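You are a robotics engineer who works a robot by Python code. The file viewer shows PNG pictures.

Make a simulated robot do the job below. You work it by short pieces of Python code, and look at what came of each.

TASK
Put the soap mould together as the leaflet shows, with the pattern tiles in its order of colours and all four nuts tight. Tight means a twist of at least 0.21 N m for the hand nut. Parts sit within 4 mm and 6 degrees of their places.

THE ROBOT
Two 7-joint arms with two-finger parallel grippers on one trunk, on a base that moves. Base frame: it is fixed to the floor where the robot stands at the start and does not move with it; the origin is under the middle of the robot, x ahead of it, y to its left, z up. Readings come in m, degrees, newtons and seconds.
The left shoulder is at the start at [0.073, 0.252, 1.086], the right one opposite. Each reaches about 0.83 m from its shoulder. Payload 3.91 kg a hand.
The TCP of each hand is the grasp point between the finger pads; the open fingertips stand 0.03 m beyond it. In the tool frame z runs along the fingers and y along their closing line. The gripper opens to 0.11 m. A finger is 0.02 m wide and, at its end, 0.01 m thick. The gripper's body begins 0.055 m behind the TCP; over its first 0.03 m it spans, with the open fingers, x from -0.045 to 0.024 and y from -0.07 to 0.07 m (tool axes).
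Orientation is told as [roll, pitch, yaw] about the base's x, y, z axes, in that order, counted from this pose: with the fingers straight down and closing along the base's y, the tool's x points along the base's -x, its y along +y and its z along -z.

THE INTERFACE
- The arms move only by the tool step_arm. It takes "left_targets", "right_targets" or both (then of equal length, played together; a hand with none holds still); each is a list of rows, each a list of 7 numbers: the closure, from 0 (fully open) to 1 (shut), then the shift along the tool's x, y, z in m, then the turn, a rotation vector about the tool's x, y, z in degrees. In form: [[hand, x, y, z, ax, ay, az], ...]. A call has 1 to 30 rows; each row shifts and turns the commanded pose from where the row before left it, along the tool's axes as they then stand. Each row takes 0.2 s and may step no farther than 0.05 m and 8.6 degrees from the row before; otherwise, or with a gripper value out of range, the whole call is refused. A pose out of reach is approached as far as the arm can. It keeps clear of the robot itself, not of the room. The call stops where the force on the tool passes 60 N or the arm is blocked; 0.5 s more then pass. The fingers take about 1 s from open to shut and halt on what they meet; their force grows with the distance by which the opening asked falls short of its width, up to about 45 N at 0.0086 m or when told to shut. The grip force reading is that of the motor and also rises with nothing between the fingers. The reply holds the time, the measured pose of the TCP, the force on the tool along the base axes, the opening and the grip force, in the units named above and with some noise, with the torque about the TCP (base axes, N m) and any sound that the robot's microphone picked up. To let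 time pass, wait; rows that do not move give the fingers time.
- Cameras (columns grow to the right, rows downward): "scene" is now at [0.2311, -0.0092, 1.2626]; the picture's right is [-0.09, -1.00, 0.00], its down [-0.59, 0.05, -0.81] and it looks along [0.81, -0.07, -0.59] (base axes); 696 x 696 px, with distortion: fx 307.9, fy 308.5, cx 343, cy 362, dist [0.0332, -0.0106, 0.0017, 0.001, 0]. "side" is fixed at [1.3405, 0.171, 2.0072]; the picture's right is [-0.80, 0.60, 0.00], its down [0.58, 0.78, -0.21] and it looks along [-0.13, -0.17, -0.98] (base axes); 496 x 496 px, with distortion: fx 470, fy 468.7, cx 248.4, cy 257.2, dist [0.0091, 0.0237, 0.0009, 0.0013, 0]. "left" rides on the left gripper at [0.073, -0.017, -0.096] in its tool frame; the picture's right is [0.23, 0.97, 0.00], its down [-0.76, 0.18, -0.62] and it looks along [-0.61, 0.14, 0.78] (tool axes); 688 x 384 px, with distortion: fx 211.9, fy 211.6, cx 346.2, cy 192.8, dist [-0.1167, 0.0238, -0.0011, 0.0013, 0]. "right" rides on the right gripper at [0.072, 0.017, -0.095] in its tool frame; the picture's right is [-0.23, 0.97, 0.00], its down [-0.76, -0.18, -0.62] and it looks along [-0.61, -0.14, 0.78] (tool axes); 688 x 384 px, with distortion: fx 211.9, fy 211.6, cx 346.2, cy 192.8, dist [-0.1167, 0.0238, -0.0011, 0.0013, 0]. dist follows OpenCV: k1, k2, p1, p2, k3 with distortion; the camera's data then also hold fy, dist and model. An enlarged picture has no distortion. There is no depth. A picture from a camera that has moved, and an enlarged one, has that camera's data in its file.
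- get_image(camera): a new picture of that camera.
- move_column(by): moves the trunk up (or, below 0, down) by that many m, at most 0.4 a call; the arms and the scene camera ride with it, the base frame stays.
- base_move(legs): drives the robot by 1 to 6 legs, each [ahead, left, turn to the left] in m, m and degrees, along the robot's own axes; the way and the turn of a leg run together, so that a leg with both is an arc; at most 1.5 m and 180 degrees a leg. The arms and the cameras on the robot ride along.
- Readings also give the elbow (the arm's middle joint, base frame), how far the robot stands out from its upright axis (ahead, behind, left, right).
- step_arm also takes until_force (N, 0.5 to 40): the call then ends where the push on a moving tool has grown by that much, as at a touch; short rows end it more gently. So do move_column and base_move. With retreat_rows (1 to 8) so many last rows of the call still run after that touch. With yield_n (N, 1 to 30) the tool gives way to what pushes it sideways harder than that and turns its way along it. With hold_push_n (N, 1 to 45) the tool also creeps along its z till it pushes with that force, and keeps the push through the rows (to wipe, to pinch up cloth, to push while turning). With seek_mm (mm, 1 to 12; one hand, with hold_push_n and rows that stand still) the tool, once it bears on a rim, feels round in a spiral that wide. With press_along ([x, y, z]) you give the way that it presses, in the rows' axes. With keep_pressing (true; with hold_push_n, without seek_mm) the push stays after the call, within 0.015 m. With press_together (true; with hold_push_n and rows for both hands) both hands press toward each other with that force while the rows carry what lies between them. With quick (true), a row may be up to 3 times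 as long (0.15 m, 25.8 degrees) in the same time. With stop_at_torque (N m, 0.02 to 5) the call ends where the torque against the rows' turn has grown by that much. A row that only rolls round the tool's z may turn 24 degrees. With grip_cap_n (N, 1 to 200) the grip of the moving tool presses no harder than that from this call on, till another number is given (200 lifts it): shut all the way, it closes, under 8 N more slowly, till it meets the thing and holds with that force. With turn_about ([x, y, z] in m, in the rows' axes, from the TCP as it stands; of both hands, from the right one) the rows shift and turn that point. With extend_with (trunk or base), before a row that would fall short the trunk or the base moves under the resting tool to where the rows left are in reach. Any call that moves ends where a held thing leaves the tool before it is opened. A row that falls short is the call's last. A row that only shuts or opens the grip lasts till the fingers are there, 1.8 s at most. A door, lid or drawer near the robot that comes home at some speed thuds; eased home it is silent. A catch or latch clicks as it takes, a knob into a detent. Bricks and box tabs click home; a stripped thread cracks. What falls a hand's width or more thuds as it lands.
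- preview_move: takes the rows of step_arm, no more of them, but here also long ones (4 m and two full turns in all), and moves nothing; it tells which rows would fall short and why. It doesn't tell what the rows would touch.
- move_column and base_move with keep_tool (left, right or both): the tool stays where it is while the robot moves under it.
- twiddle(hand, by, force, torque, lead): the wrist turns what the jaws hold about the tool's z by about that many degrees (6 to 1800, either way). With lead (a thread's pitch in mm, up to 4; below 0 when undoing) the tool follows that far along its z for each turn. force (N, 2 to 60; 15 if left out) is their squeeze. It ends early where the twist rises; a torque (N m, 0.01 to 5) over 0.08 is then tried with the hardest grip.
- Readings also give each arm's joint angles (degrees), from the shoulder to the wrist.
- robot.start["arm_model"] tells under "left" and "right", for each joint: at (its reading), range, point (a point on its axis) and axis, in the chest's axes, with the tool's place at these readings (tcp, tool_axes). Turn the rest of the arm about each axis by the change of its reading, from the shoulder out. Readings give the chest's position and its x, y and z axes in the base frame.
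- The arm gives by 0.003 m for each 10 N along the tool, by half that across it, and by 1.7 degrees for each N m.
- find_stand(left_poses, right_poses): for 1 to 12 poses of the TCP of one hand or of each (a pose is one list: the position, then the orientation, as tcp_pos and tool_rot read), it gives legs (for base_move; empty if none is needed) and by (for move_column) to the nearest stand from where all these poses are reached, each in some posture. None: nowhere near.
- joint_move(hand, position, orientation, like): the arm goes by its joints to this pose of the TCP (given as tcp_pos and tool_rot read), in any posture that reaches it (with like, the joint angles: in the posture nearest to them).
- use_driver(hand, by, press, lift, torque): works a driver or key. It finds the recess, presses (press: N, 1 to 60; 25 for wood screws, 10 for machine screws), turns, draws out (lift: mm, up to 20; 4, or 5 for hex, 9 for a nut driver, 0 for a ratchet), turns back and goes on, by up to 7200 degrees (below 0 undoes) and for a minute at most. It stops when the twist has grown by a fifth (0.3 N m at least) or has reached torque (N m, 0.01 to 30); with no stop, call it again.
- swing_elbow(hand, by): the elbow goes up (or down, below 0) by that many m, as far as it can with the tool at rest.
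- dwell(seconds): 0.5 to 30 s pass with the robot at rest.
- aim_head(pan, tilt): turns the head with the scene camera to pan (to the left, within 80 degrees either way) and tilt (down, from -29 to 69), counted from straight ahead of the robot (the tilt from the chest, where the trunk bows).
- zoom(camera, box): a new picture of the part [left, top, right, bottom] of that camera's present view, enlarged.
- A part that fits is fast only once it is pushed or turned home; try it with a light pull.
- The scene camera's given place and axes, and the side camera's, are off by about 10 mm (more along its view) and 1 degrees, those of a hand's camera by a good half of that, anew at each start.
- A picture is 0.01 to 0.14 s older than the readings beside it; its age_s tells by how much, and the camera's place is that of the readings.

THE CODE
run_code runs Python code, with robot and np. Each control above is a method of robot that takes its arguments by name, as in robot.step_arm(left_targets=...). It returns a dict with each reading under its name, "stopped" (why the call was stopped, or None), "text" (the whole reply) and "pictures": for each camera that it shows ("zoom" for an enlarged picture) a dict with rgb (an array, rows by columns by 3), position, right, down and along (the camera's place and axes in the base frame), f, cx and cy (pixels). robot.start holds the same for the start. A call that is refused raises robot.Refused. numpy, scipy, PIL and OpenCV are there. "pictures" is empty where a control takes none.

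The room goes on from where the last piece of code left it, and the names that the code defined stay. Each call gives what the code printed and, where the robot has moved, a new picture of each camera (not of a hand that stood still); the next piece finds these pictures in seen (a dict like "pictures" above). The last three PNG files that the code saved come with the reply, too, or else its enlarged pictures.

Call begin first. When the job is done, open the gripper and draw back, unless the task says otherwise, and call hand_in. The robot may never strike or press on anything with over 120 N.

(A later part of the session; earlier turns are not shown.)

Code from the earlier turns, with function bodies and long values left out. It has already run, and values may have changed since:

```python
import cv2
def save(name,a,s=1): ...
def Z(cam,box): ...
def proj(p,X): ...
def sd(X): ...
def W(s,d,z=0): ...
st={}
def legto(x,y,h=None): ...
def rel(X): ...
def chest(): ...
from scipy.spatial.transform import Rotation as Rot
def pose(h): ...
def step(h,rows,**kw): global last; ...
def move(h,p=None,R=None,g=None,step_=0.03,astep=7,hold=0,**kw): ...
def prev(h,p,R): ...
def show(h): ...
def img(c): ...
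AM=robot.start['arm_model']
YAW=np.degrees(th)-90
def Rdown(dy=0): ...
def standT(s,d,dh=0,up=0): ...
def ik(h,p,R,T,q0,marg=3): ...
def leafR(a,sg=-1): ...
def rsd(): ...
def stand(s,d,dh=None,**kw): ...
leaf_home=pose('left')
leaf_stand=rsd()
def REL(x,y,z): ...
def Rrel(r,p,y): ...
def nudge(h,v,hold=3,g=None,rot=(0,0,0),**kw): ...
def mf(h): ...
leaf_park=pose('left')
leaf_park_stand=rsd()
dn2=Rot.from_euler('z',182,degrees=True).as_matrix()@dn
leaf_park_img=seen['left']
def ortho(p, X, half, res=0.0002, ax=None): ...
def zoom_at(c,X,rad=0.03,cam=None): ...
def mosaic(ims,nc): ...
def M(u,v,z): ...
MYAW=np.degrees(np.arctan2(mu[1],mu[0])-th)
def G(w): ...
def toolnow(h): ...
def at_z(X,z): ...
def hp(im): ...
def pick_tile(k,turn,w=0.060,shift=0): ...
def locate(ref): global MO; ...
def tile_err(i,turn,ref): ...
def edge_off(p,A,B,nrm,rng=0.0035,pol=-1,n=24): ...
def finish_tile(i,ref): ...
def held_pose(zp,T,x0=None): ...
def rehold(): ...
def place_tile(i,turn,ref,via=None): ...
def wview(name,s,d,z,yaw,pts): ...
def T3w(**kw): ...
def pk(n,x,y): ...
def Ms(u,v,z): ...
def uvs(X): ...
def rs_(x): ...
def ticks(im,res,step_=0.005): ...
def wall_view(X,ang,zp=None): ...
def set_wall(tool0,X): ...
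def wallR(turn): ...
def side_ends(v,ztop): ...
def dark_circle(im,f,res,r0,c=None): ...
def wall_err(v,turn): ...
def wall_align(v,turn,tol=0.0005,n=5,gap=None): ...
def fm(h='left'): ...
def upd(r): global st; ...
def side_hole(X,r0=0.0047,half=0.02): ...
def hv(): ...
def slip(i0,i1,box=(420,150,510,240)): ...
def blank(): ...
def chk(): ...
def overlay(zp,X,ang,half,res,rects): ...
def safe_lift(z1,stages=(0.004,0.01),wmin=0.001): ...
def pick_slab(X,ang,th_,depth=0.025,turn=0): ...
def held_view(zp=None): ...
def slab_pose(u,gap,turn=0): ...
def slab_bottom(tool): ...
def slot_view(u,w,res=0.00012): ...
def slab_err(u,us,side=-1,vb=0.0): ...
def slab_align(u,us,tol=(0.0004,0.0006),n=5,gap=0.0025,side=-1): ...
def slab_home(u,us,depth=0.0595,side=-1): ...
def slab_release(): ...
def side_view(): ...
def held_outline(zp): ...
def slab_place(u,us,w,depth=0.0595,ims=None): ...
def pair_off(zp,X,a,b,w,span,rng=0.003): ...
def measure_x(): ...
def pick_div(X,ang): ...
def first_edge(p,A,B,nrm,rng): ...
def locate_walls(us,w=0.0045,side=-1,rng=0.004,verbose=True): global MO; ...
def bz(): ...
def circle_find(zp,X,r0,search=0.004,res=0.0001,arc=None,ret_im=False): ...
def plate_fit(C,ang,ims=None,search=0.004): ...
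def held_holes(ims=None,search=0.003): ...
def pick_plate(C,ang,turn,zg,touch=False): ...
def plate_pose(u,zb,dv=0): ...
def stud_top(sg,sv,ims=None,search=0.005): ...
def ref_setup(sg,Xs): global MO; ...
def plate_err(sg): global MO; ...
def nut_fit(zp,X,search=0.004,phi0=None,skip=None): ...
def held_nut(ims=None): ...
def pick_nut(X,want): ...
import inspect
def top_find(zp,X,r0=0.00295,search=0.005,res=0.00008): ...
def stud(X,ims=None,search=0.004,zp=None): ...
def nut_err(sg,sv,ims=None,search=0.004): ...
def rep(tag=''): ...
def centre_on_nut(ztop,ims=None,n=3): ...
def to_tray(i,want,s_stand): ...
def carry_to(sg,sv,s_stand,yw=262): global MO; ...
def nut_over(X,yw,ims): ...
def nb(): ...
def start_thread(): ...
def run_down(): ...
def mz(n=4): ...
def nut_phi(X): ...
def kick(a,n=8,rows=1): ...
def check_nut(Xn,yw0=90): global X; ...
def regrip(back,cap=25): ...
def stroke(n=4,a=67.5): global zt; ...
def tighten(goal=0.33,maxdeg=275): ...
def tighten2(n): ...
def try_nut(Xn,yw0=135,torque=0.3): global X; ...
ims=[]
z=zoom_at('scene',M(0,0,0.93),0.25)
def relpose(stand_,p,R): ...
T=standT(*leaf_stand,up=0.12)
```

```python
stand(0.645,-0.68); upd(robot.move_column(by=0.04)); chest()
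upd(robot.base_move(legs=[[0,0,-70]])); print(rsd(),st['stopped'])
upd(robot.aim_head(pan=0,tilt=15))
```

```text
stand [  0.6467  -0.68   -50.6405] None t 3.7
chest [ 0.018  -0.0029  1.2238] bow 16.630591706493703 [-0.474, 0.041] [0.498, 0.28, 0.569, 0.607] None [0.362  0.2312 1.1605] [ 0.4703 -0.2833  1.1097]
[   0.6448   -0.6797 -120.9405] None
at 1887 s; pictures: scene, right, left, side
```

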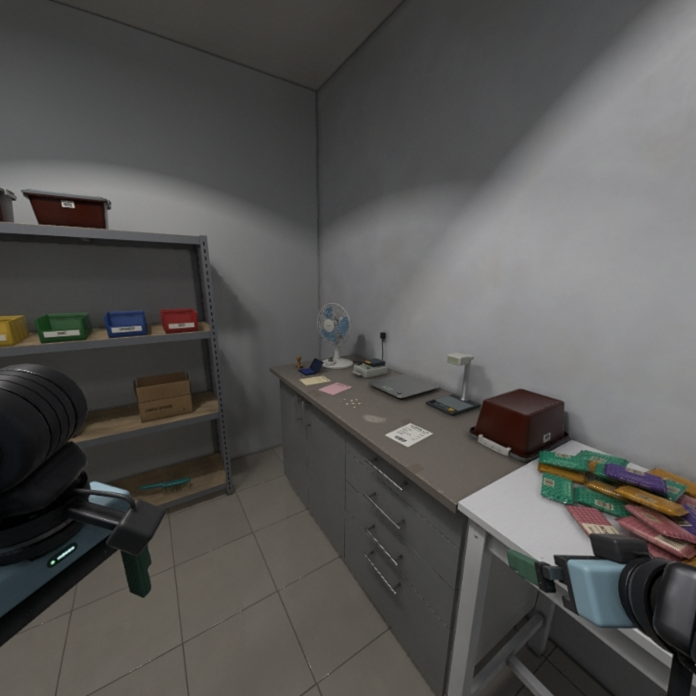

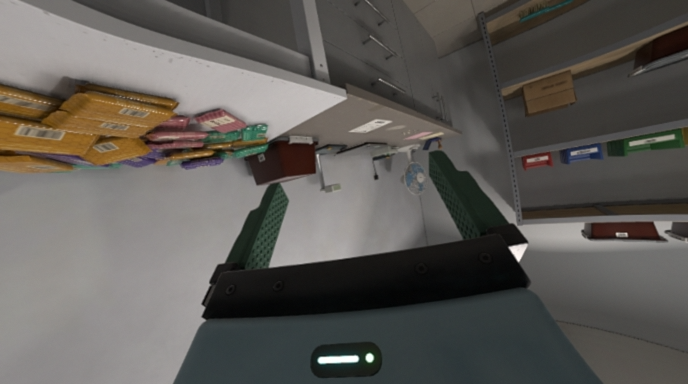

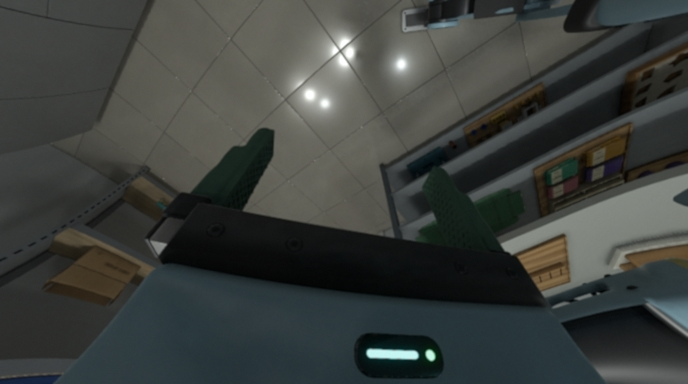

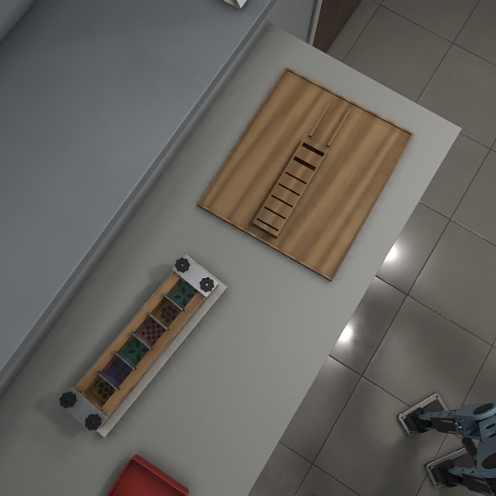

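```python
print(rel(st['right_elbow']),st['right_joint angles'],rel(st['left_elbow']))
upd(robot.swing_elbow(hand='right',by=-0.12)); print(rel(st['right_elbow']),st['right_joint angles'],st['stands out'],st['stopped']); blank()
```

```text
[ 0.1813 -0.5312  1.1034] [59.8, 60.1, -36.5, 139.7, -145.9, 86.8, -121.4] [0.2651 0.4939 1.213 ]
[ 0.1929 -0.436   0.987 ] [43.6, 34.7, -10.9, 139.7, -155.8, 101.4, -147.0] [0.497, 0.28, 0.569, 0.511] None
at 1888 s; pictures: scene, side, z.png
```

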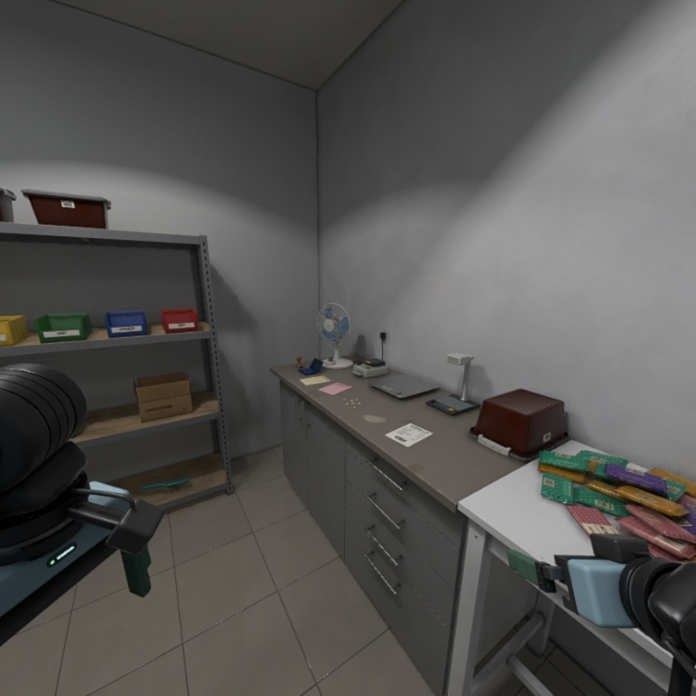

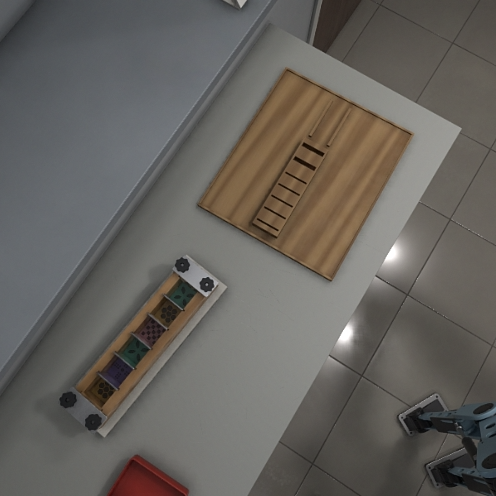

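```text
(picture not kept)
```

```python
upd(robot.base_move(legs=[[0,0,float(153-360-rsd()[2])]])); print(rsd(),st['stopped'])
prel,Rr=relpose(leaf_park_stand,leaf_park[0]-0.11*dn2,leaf_park[1]); print(prel)
Rz=Rot.from_euler('z',st['robot x, y, heading'][2],degrees=True).as_matrix()
pt=REL(*prel); Rt=Rz@Rr; print(prev('left',pt,Rt)[:400]); print(rel(st['left_tcp_pos']))
```

```text
[  0.6432  -0.6786 154.0595] None
[0.5709 0.123  1.2607]
every row is in reach
[0.3617 0.2327 1.1601]
at 1892 s; pictures: scene, right, left, side
```

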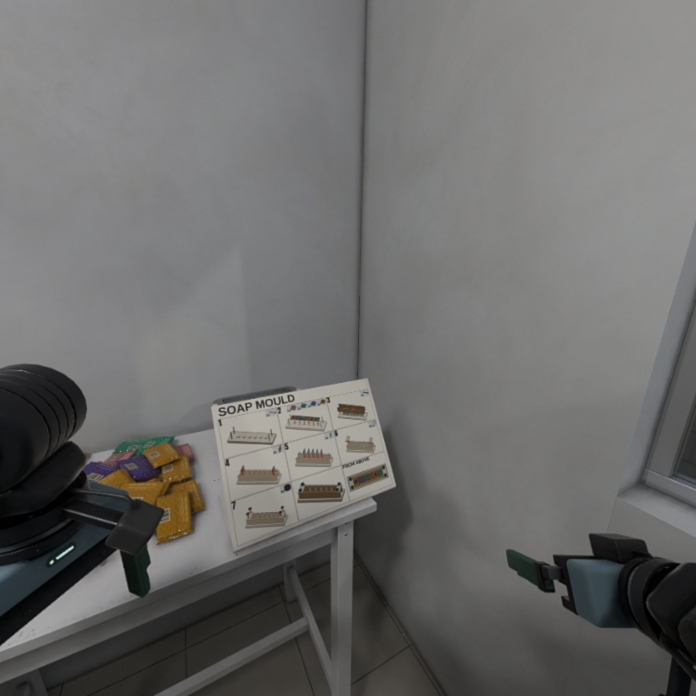

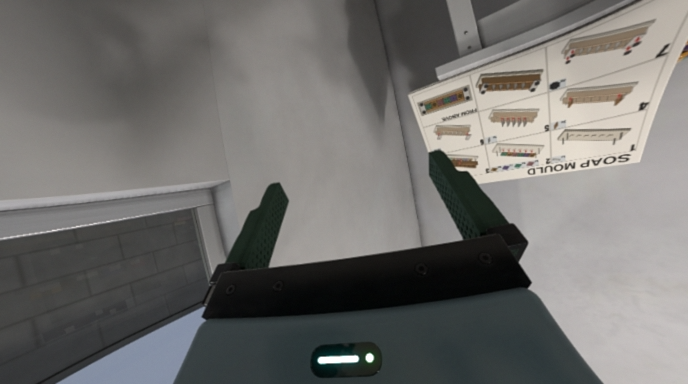

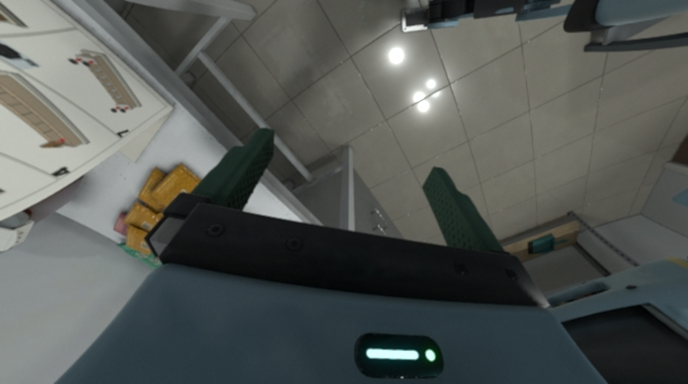

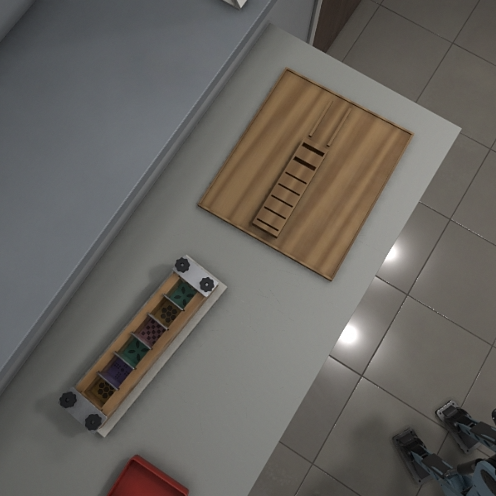

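```python
z=Z('scene',[200,365,410,575]); save('a.png',np.clip(z['rgb']*1.4,0,255).astype(np.uint8),1.5)
move('left',REL(prel[0]-0.08,prel[1],1.28),Rt,g=G(0.06),step_=0.03,astep=6,hold=2); show('left'); chest()
stand(leaf_park_stand[0],leaf_park_stand[1],leaf_park_stand[2]); show('left')
```

```text
left sdz [ 0.7468 -1.1744  1.2811] rot [31.0, 17.4, -145.6] F [-1.0, -0.8, 0.0] M [0.01, 0.01, -0.04] open 0.0599 gf 0.1 elb [ 0.4247 -1.1481  1.2919] q [118.9, 31.5, -71.1, 75.6, -53.1, 99.4, 3.3]
chest [0.0161 0.0009 1.2256] bow 16.355720939810674 [-0.473, 0.041] [0.599, 0.28, 0.48, 0.511] None [0.4912 0.1237 1.2811] [ 0.4693 -0.2786  1.1107]
stand [  0.7896  -1.0284 152.2595] None t 3.2
left sdz [ 0.9078 -1.5156  1.2809] rot [31.0, 17.4, -147.2] F [-1.1, 0.2, 0.4] M [0.03, 0.01, 0.0] open 0.0599 gf 0.0 elb [ 0.5813 -1.4968  1.2935] q [118.8, 31.6, -71.1, 75.7, -53.1, 99.3, 3.3]
at 1898 s; pictures: scene, right, left, side, a.png
```

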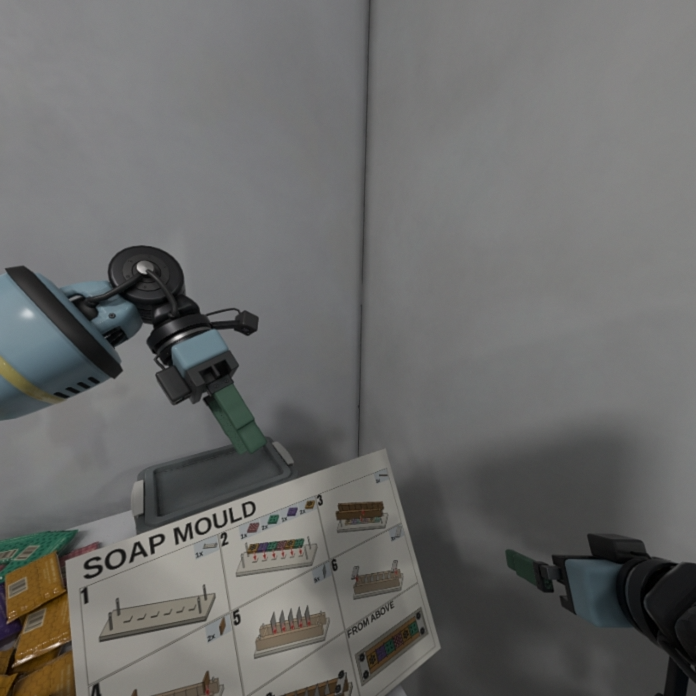

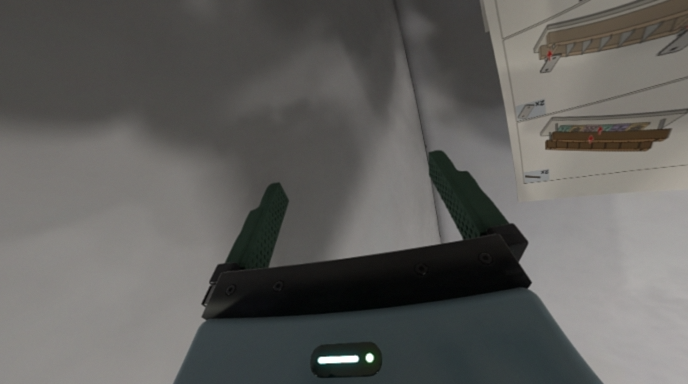

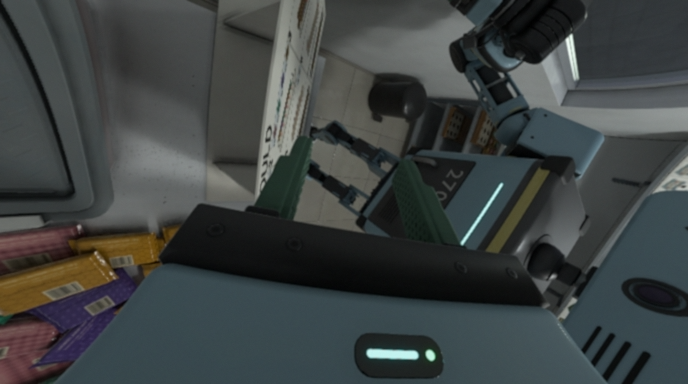

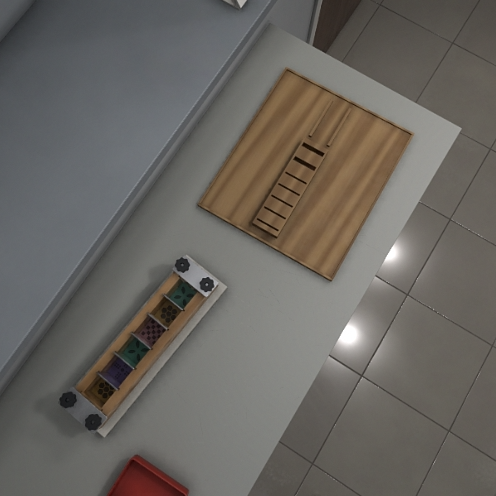

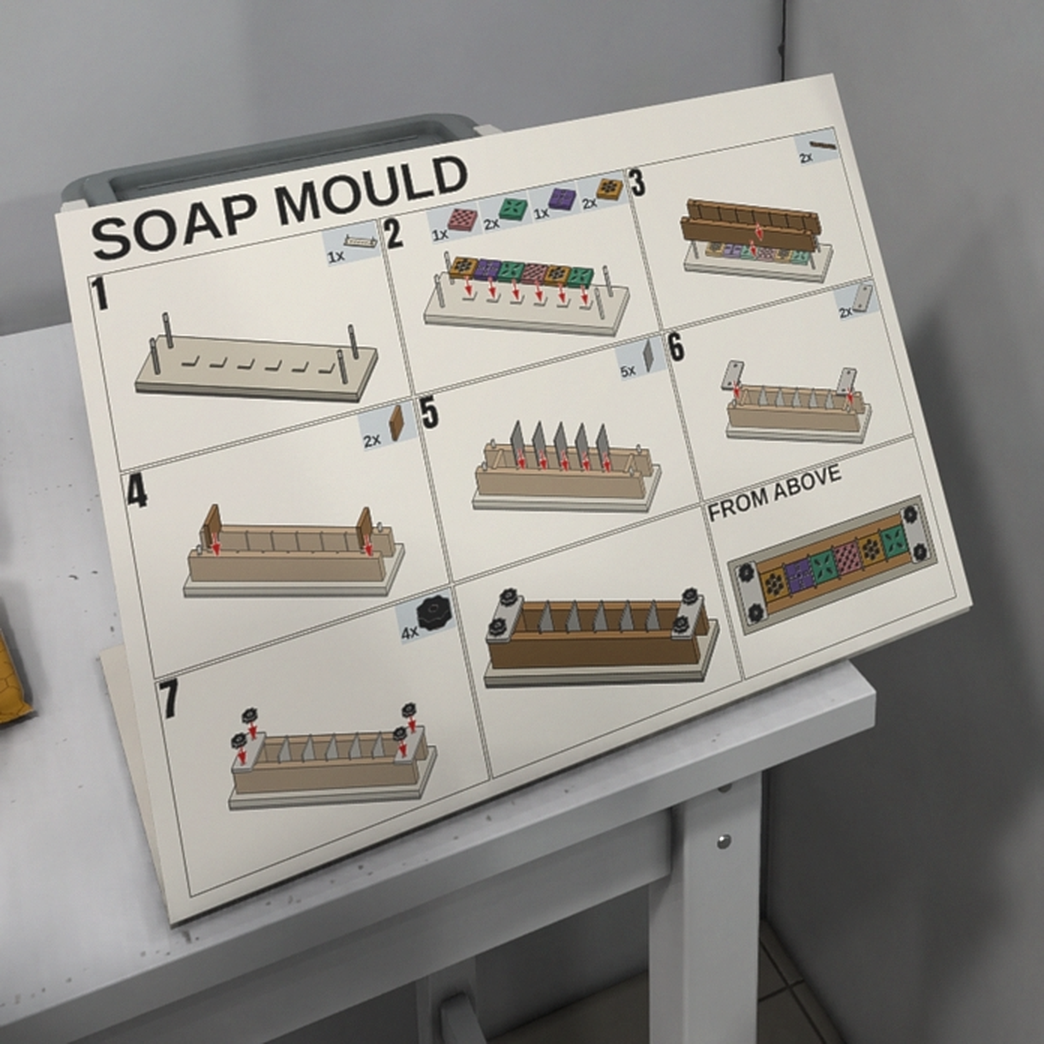

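```python
move('left',leaf_park[0]-0.085*dn2,leaf_park[1],g=G(0.06),step_=0.015,astep=4,hold=3); show('left')
c1=img('left'); print({k:(v if k not in('rgb',) else v.shape) for k,v in leaf_park_img.items()})
ax=np.cross(dn2,leaf_park[1][:,1]); ax/=np.linalg.norm(ax); print(ax,sd(leaf_park[0]+ax)-sd(leaf_park[0]))
def drawline(cam,P0,ax,col,im,ts=np.linspace(-0.2,0.2,41)):
    uv=proj(cam,np.array([P0+t*ax for t in ts]))
    for a_ in uv:
        if np.isfinite(a_).all() and abs(a_).max()<3000: cv2.circle(im,(int(a_[0]*2),int(a_[1]*2)),2,col,-1)
outs=[]
for cam in (leaf_park_img,c1):
    im=cv2.resize(np.clip(cam['rgb']*1.5,0,255).astype(np.uint8),None,fx=2,fy=2)
    drawline(cam,leaf_park[0]-0.02*dn2,ax,(255,0,0),im); drawline(cam,leaf_park[0]+0.28*dn2,ax,(0,0,255),im); outs.append(im[:560,300:1100])
save('a.png',mosaic(outs,2))
```

```text
left sdz [ 0.9413 -1.5793  1.2371] rot [31.1, 17.4, -146.6] F [0.2, -0.9, -0.4] M [-0.01, 0.03, -0.02] open 0.0599 gf 0.1 elb [ 0.6368 -1.496   1.2824] q [116.0, 22.7, -73.6, 55.1, -58.8, 101.7, -10.4]
{'position': array([0.9096, 1.8746, 1.2546]), 'right': array([ 0.5117, -0.6621,  0.5476]), 'down': array([-0.8582, -0.3626,  0.3635]), 'along': array([-0.0421, -0.6559, -0.7537]), 'f': 211.9, 'cx': 346.2, 'cy': 192.8, 'fy': 211.6, 'dist': array([-0.1167,  0.0238, -0.0011,  0.0013,  0.    ]), 'model': 'radial', 'age_s': 0.048, 'rgb': (384, 688, 3)}
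[-0.9197 -0.3926 -0.0034] [-0.9981  0.0623 -0.0034]
at 1900 s; pictures: scene, left, side, a.png
```

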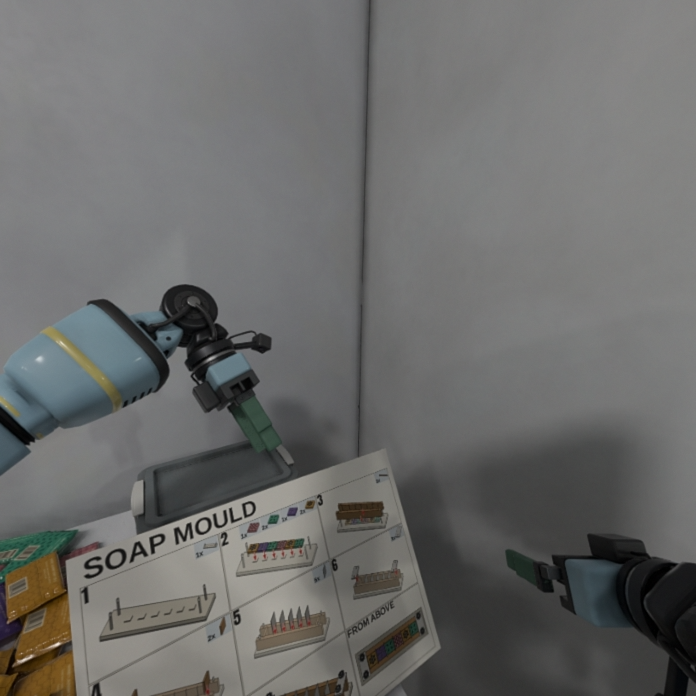

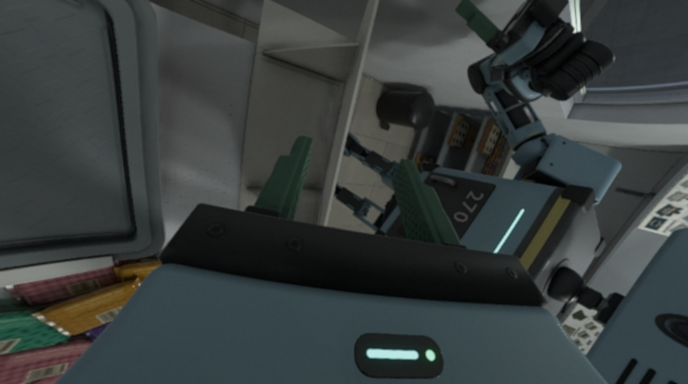

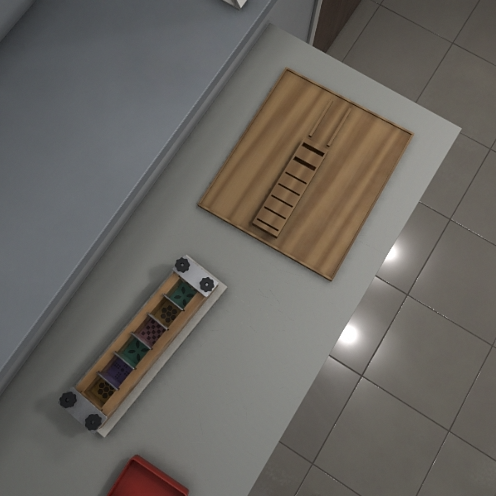

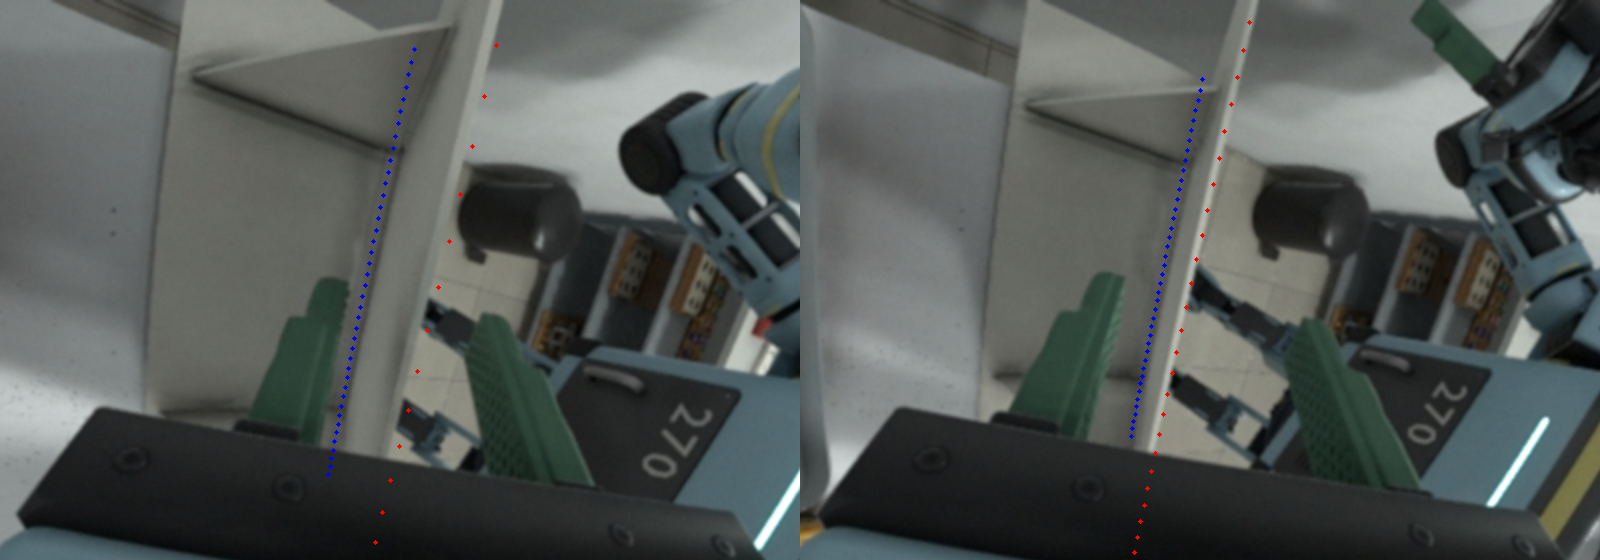

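```python
move('left',leaf_park[0],leaf_park[1],g=G(0.044),step_=0.005,astep=4,hold=3,until_force=4); show('left')
c1=img('left'); a_=np.clip(leaf_park_img['rgb']*1.5,0,255).astype(np.uint8); b_=np.clip(c1['rgb']*1.5,0,255).astype(np.uint8)
ov=np.dstack([a_.mean(2),b_.mean(2),b_.mean(2)]).astype(np.uint8)
save('a.png',mosaic([x[:280,150:550] for x in (b_,ov)],2),2); print(pose('left')[0]-leaf_park[0])
```

```text
left sdz [ 0.9446 -1.5422  1.1663] rot [30.7, 17.9, -146.9] F [-0.7, -0.6, -0.3] M [-0.04, 0.01, 0.01] open 0.0439 gf 0.1 elb [ 0.6023 -1.5053  1.2378] q [108.1, 29.0, -74.4, 73.9, -61.3, 90.7, -4.3]
[-0.0008  0.0014  0.0024]
at 1904 s; pictures: scene, left, side, a.png
```

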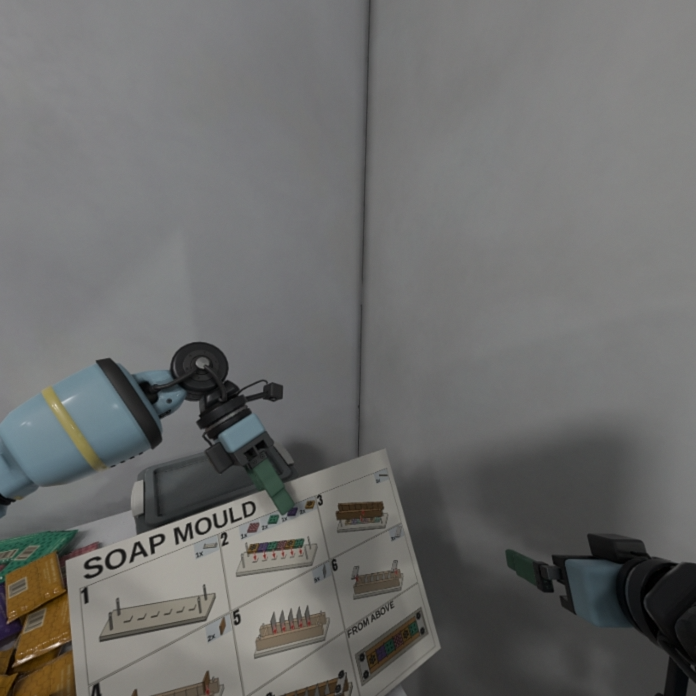

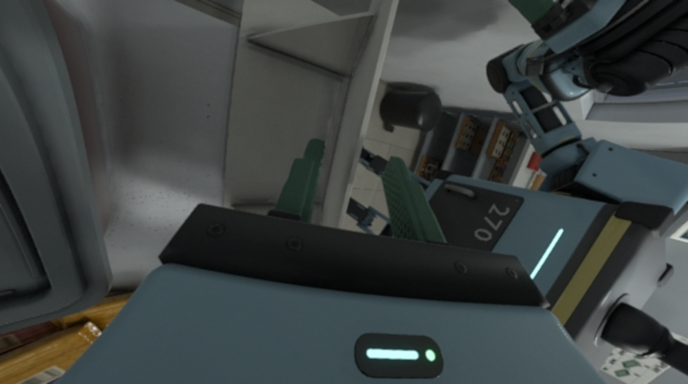

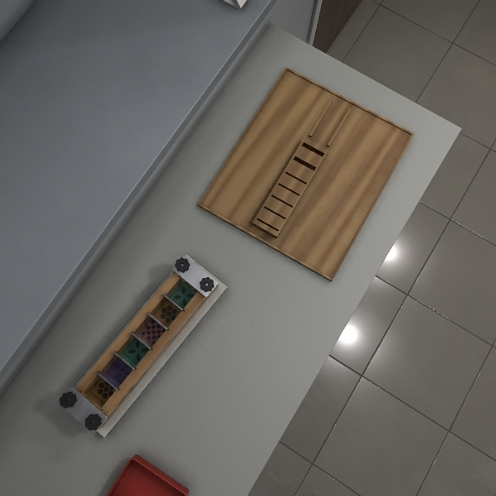

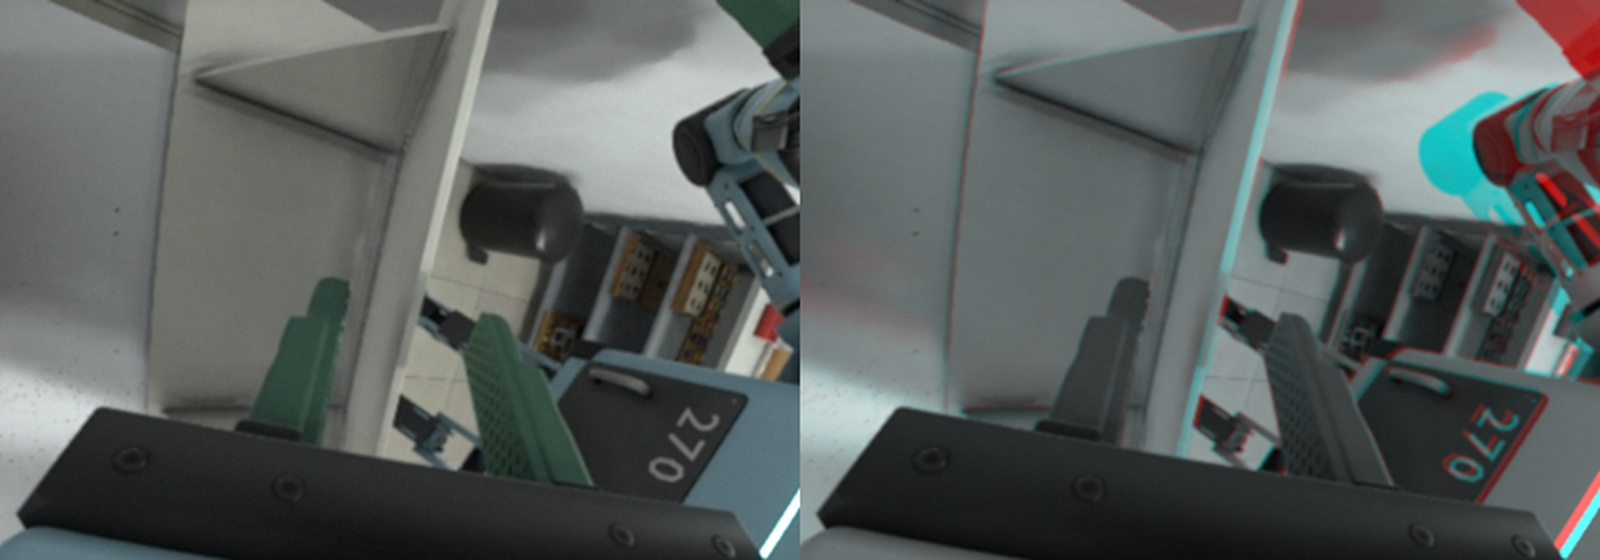

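```python
p_,R_=pose('left'); nudge('left',-R_[:,1]*0.0025+dn2*0.002,hold=2)
for w in (0.03,0.02,0.014,0.01): step('left',[[G(w),0,0,0,0,0,0]]*2,grip_cap_n=200); print(w,st['left_opening'],mf('left'))
step('left',[[1,0,0,0,0,0,0]]*4); show('left'); print(mf('left')); grip_img=img('left'); grip_pose=toolnow('left')
for dz in (0.003,0.005,0.01): nudge('left',[0,0,dz],hold=3); print(round(st['left_tcp_pos'][2],4),mf('left'),st['left_moment'],st['left_opening'])
c1=img('left'); a_=np.clip(grip_img['rgb']*1.5,0,255).astype(np.uint8); b_=np.clip(c1['rgb']*1.5,0,255).astype(np.uint8)
ov=np.dstack([a_.mean(2),b_.mean(2),b_.mean(2)]).astype(np.uint8); save('a.png',mosaic([x[:280,150:550] for x in (b_,ov)],2),2)
```

```text
0.03 0.03 [0.31 0.09 0.07]
0.02 0.0198 [ 0.12  0.18 -0.23]
0.014 0.0139 [-0.16  0.35 -0.41]
0.01 0.0093 [-0.09  0.19  0.27]
left sdz [ 0.9465 -1.5425  1.1618] rot [31.1, 17.7, -146.7] F [-0.3, -0.1, 0.3] M [-0.23, -0.12, -0.02] open 0.0024 gf 44.7 elb [ 0.6042 -1.5058  1.2333] q [107.7, 28.9, -74.4, 73.5, -61.1, 90.7, -4.6]
[-0.08  0.08  0.27]
1.1637 [ 0.07 -0.24 -2.75] [0.17, 0.04, -0.03] 0.0024
1.1694 [ 0.16 -0.24 -2.79] [0.14, 0.03, -0.02] 0.0024
1.18 [-0.12 -0.26 -3.05] [0.16, 0.07, 0.02] 0.0024
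at 1912 s; pictures: scene, left, side, a.png
```

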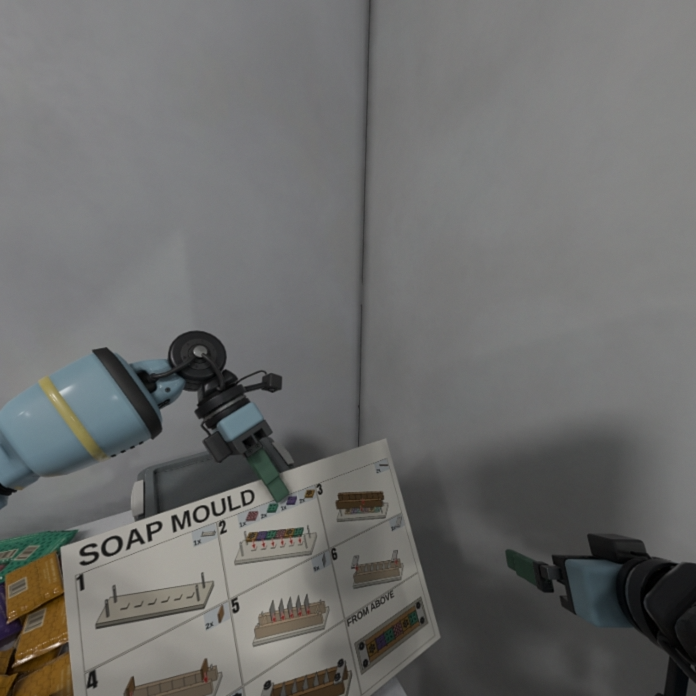

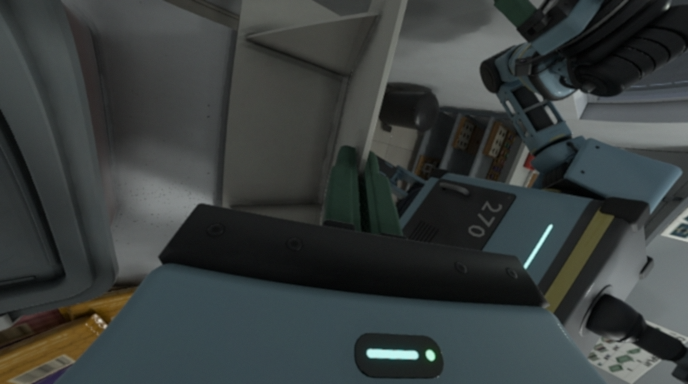

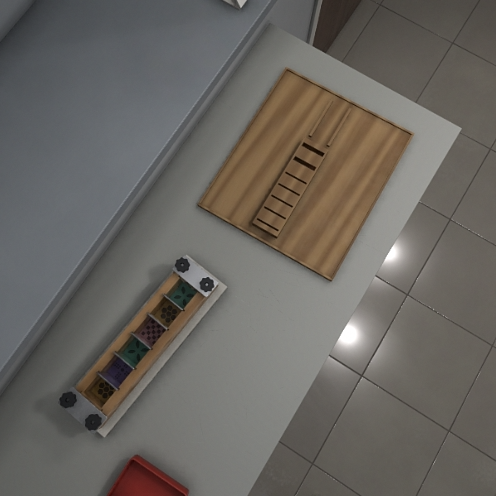

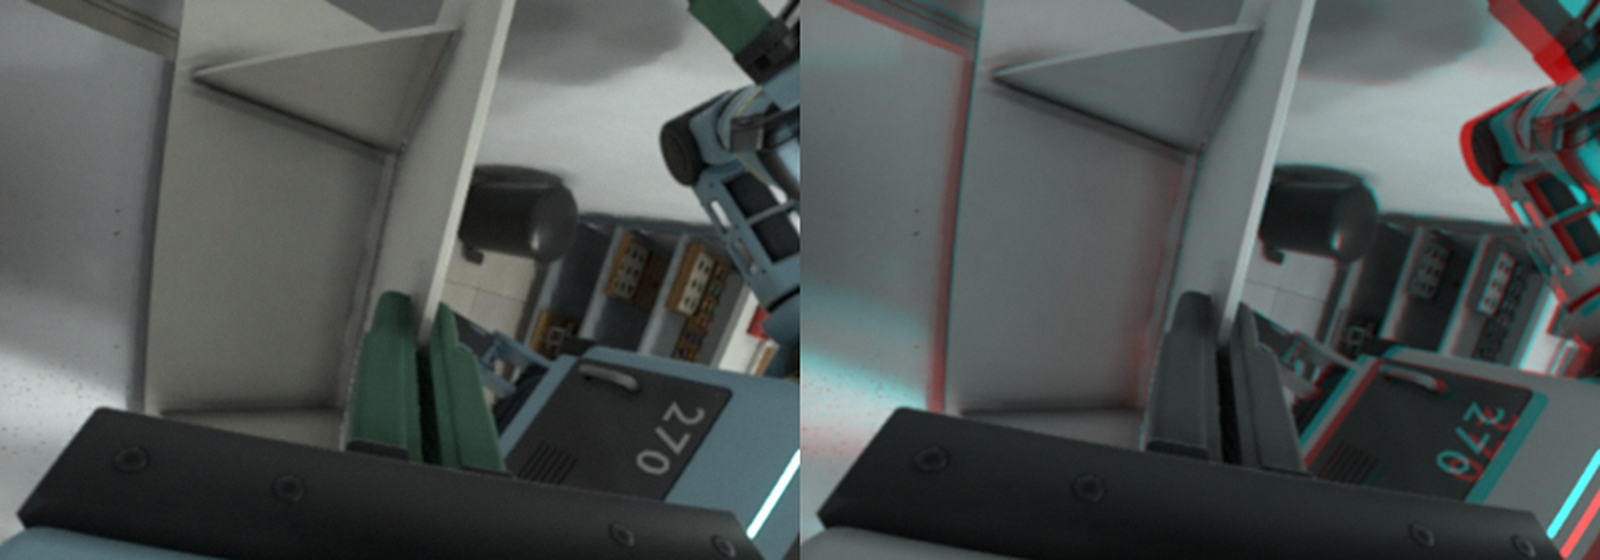

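```python
def slipcheck():
    c1=img('left'); a_=np.clip(grip_img['rgb']*1.5,0,255).astype(np.uint8); b_=np.clip(c1['rgb']*1.5,0,255).astype(np.uint8)
    ov=np.dstack([a_.mean(2),b_.mean(2),b_.mean(2)]).astype(np.uint8); save('a.png',mosaic([x[:280,150:550] for x in (b_,ov)],2),1.5)
move('left',at_z(pose('left')[0],1.265),step_=0.008,hold=3); show('left')
upd(robot.aim_head(pan=10,tilt=30))
stand(0.645,-0.68); show('left'); chest(); slipcheck()
```

```text
left sdz [ 0.9461 -1.5434  1.265 ] rot [30.9, 17.9, -146.7] F [-0.1, -0.4, -2.6] M [0.19, 0.08, -0.04] open 0.0024 gf 44.8 elb [ 0.6267 -1.4986  1.2887] q [117.3, 24.1, -71.1, 63.5, -57.5, 100.2, -2.4]
stand [  0.6462  -0.678  152.2595] None t 2.8
left sdz [ 0.8031 -1.192   1.2646] rot [30.9, 18.0, -146.9] F [-0.4, -0.3, -3.1] M [0.17, 0.05, -0.02] open 0.0024 gf 45.3 elb [ 0.487  -1.1465  1.2909] q [117.3, 24.1, -71.1, 63.5, -57.5, 100.2, -2.4]
chest [ 0.0125 -0.0018  1.2258] bow 16.331837511810583 [-0.474, 0.04] [0.64, 0.28, 0.439, 0.511] None [0.5279 0.1004 1.2646] [ 0.4655 -0.2813  1.1106]
at 1919 s; pictures: scene, right, left, side, a.png
```

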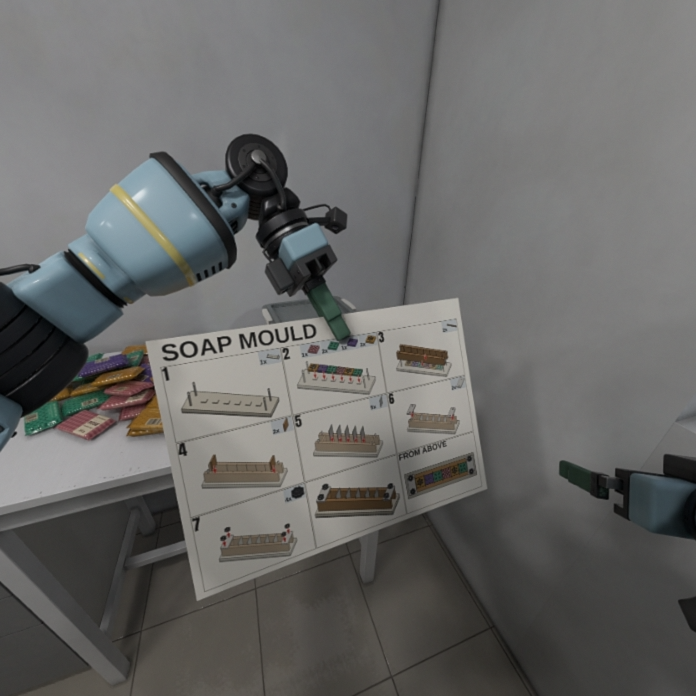

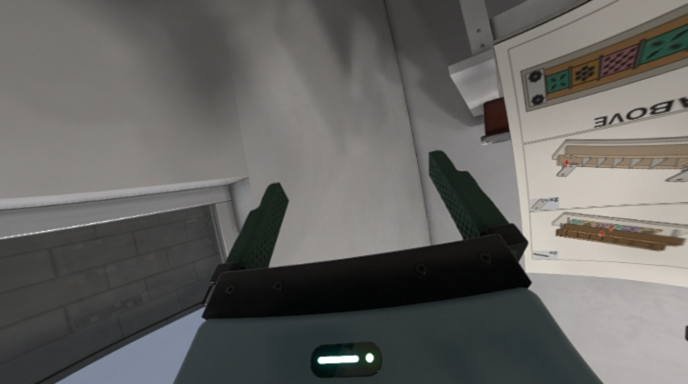

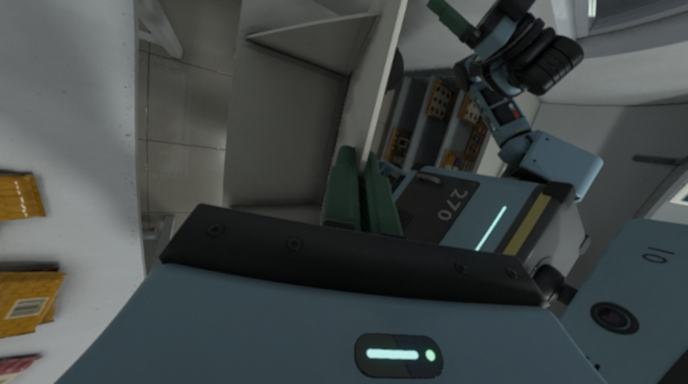

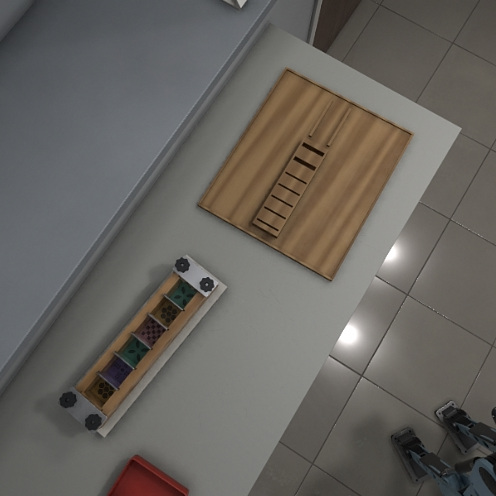

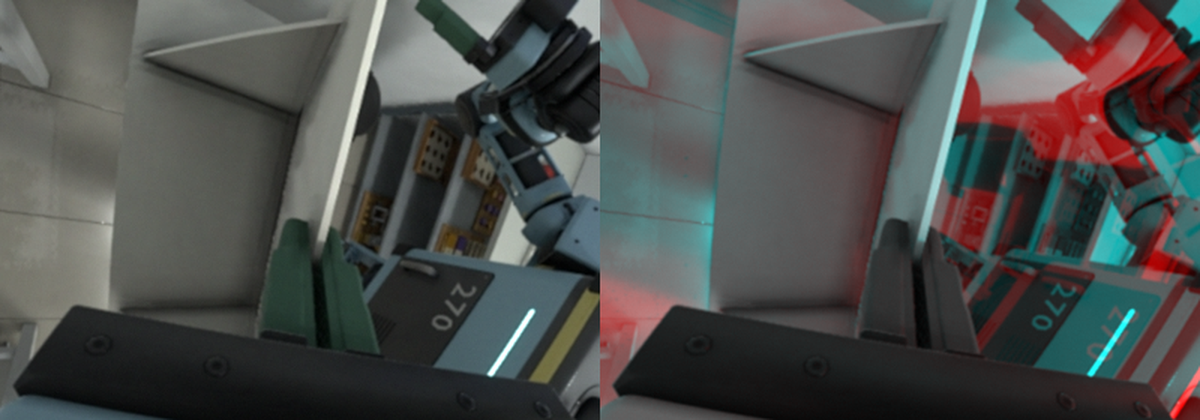

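```python
ph,Rh=relpose(leaf_stand,*leaf_home); Rz=Rot.from_euler('z',st['robot x, y, heading'][2],degrees=True).as_matrix()
move('left',REL(ph[0],ph[1],1.26),Rz@Rh,step_=0.008,astep=2,hold=2); show('left')
upd(robot.base_move(legs=[[0,0,105]])); print(rsd(),st['stopped'],st['left_opening'],mf('left'))
slipcheck()
```

```text
left sdz [ 0.7055 -1.1865  1.2615] rot [30.8, 17.8, -175.5] F [-0.6, 0.6, -2.2] M [0.14, -0.05, 0.03] open 0.0024 gf 44.8 elb [ 0.4334 -1.1431  1.3178] q [124.5, 32.5, -86.0, 67.4, -43.4, 112.6, -31.9]
[   0.6451   -0.6736 -102.8405] None 0.0024 [ 0.  -0.3 -2.5]
at 1927 s; pictures: scene, right, left, side, a.png
```

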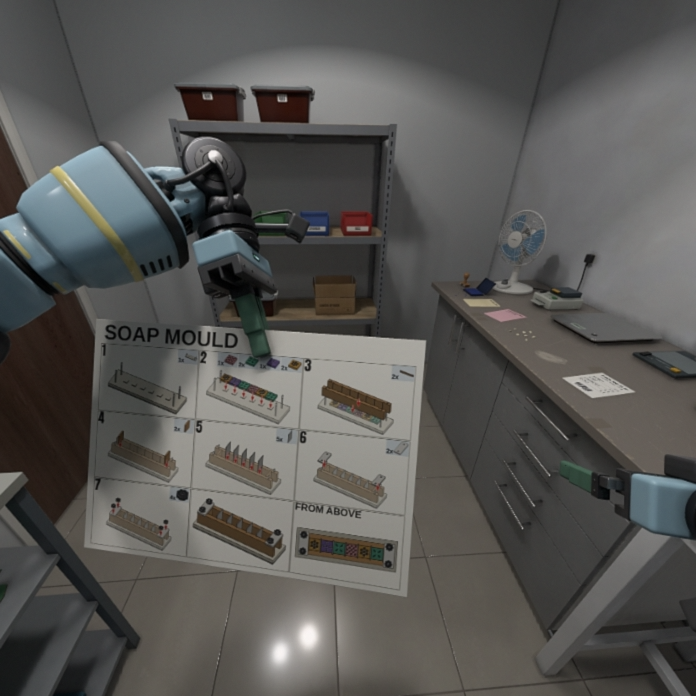

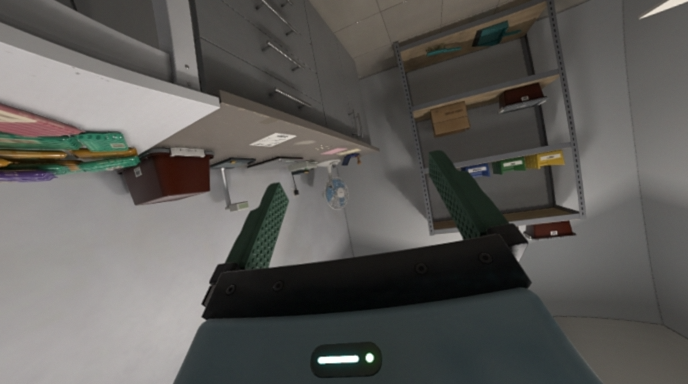

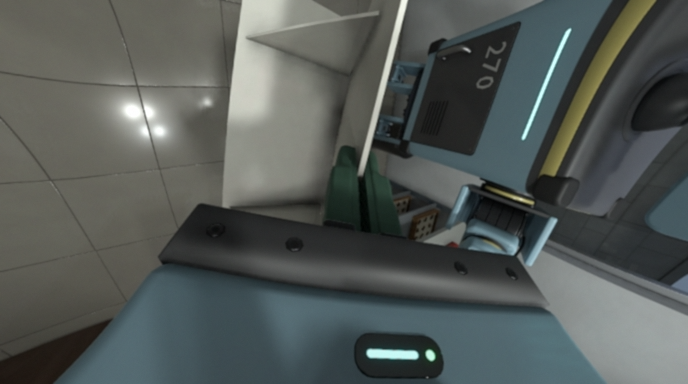

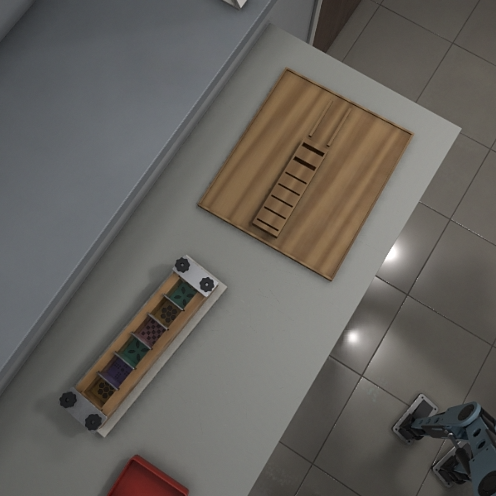

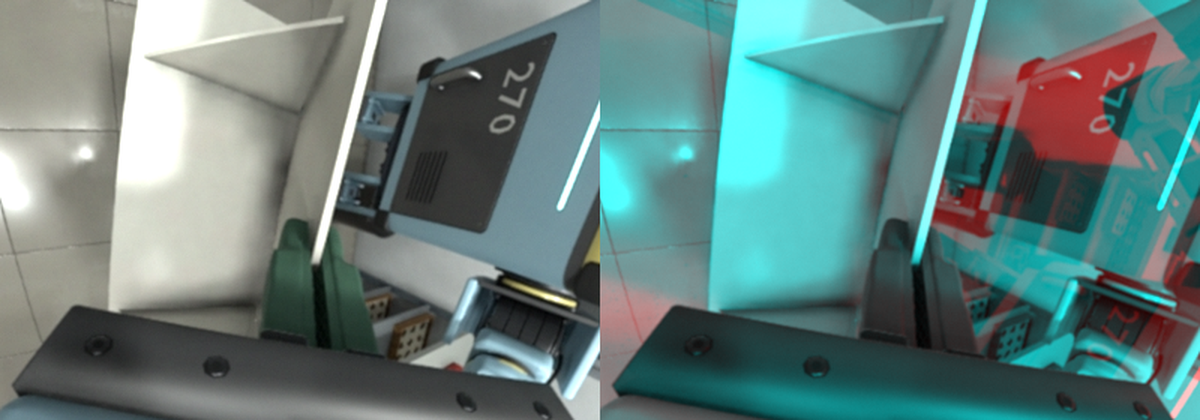

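```python
upd(robot.base_move(legs=[[0,0,float(-0.54-rsd()[2])]])); print(rsd(),st['stopped'],st['left_opening'],mf('left'))
move('left',at_z(pose('left')[0],1.205),step_=0.008,hold=2); show('left')
stand(0.6455,-0.335,-0.54); show('left'); chest(); slipcheck()
```

```text
[ 0.6444 -0.6764  0.0595] None 0.0024 [-0.1 -0.3 -2.4]
left sdz [ 0.8304 -0.1935  1.2055] rot [30.8, 17.7, 32.4] F [0.0, 0.3, -2.6] M [-0.14, -0.04, -0.02] open 0.0024 gf 44.8 elb [ 1.0677 -0.3582  1.286 ] q [119.2, 35.3, -86.6, 73.6, -46.6, 107.1, -33.1]
stand [ 0.6478 -0.3424  0.1595] None t 2.8
left sdz [0.8319 0.1398 1.2059] rot [30.8, 17.9, 32.1] F [0.2, 0.2, -2.1] M [-0.13, -0.05, -0.02] open 0.0024 gf 45.1 elb [ 1.0683 -0.0256  1.2865] q [119.3, 35.4, -86.5, 73.7, -46.5, 107.1, -33.1]
chest [ 0.0175 -0.      1.2251] bow 16.337808095148045 [-0.474, 0.04] [0.627, 0.28, 0.49, 0.511] None [0.4827 0.1828 1.2059] [ 0.4689 -0.281   1.1105]
at 1936 s; pictures: scene, right, left, side, a.png
```

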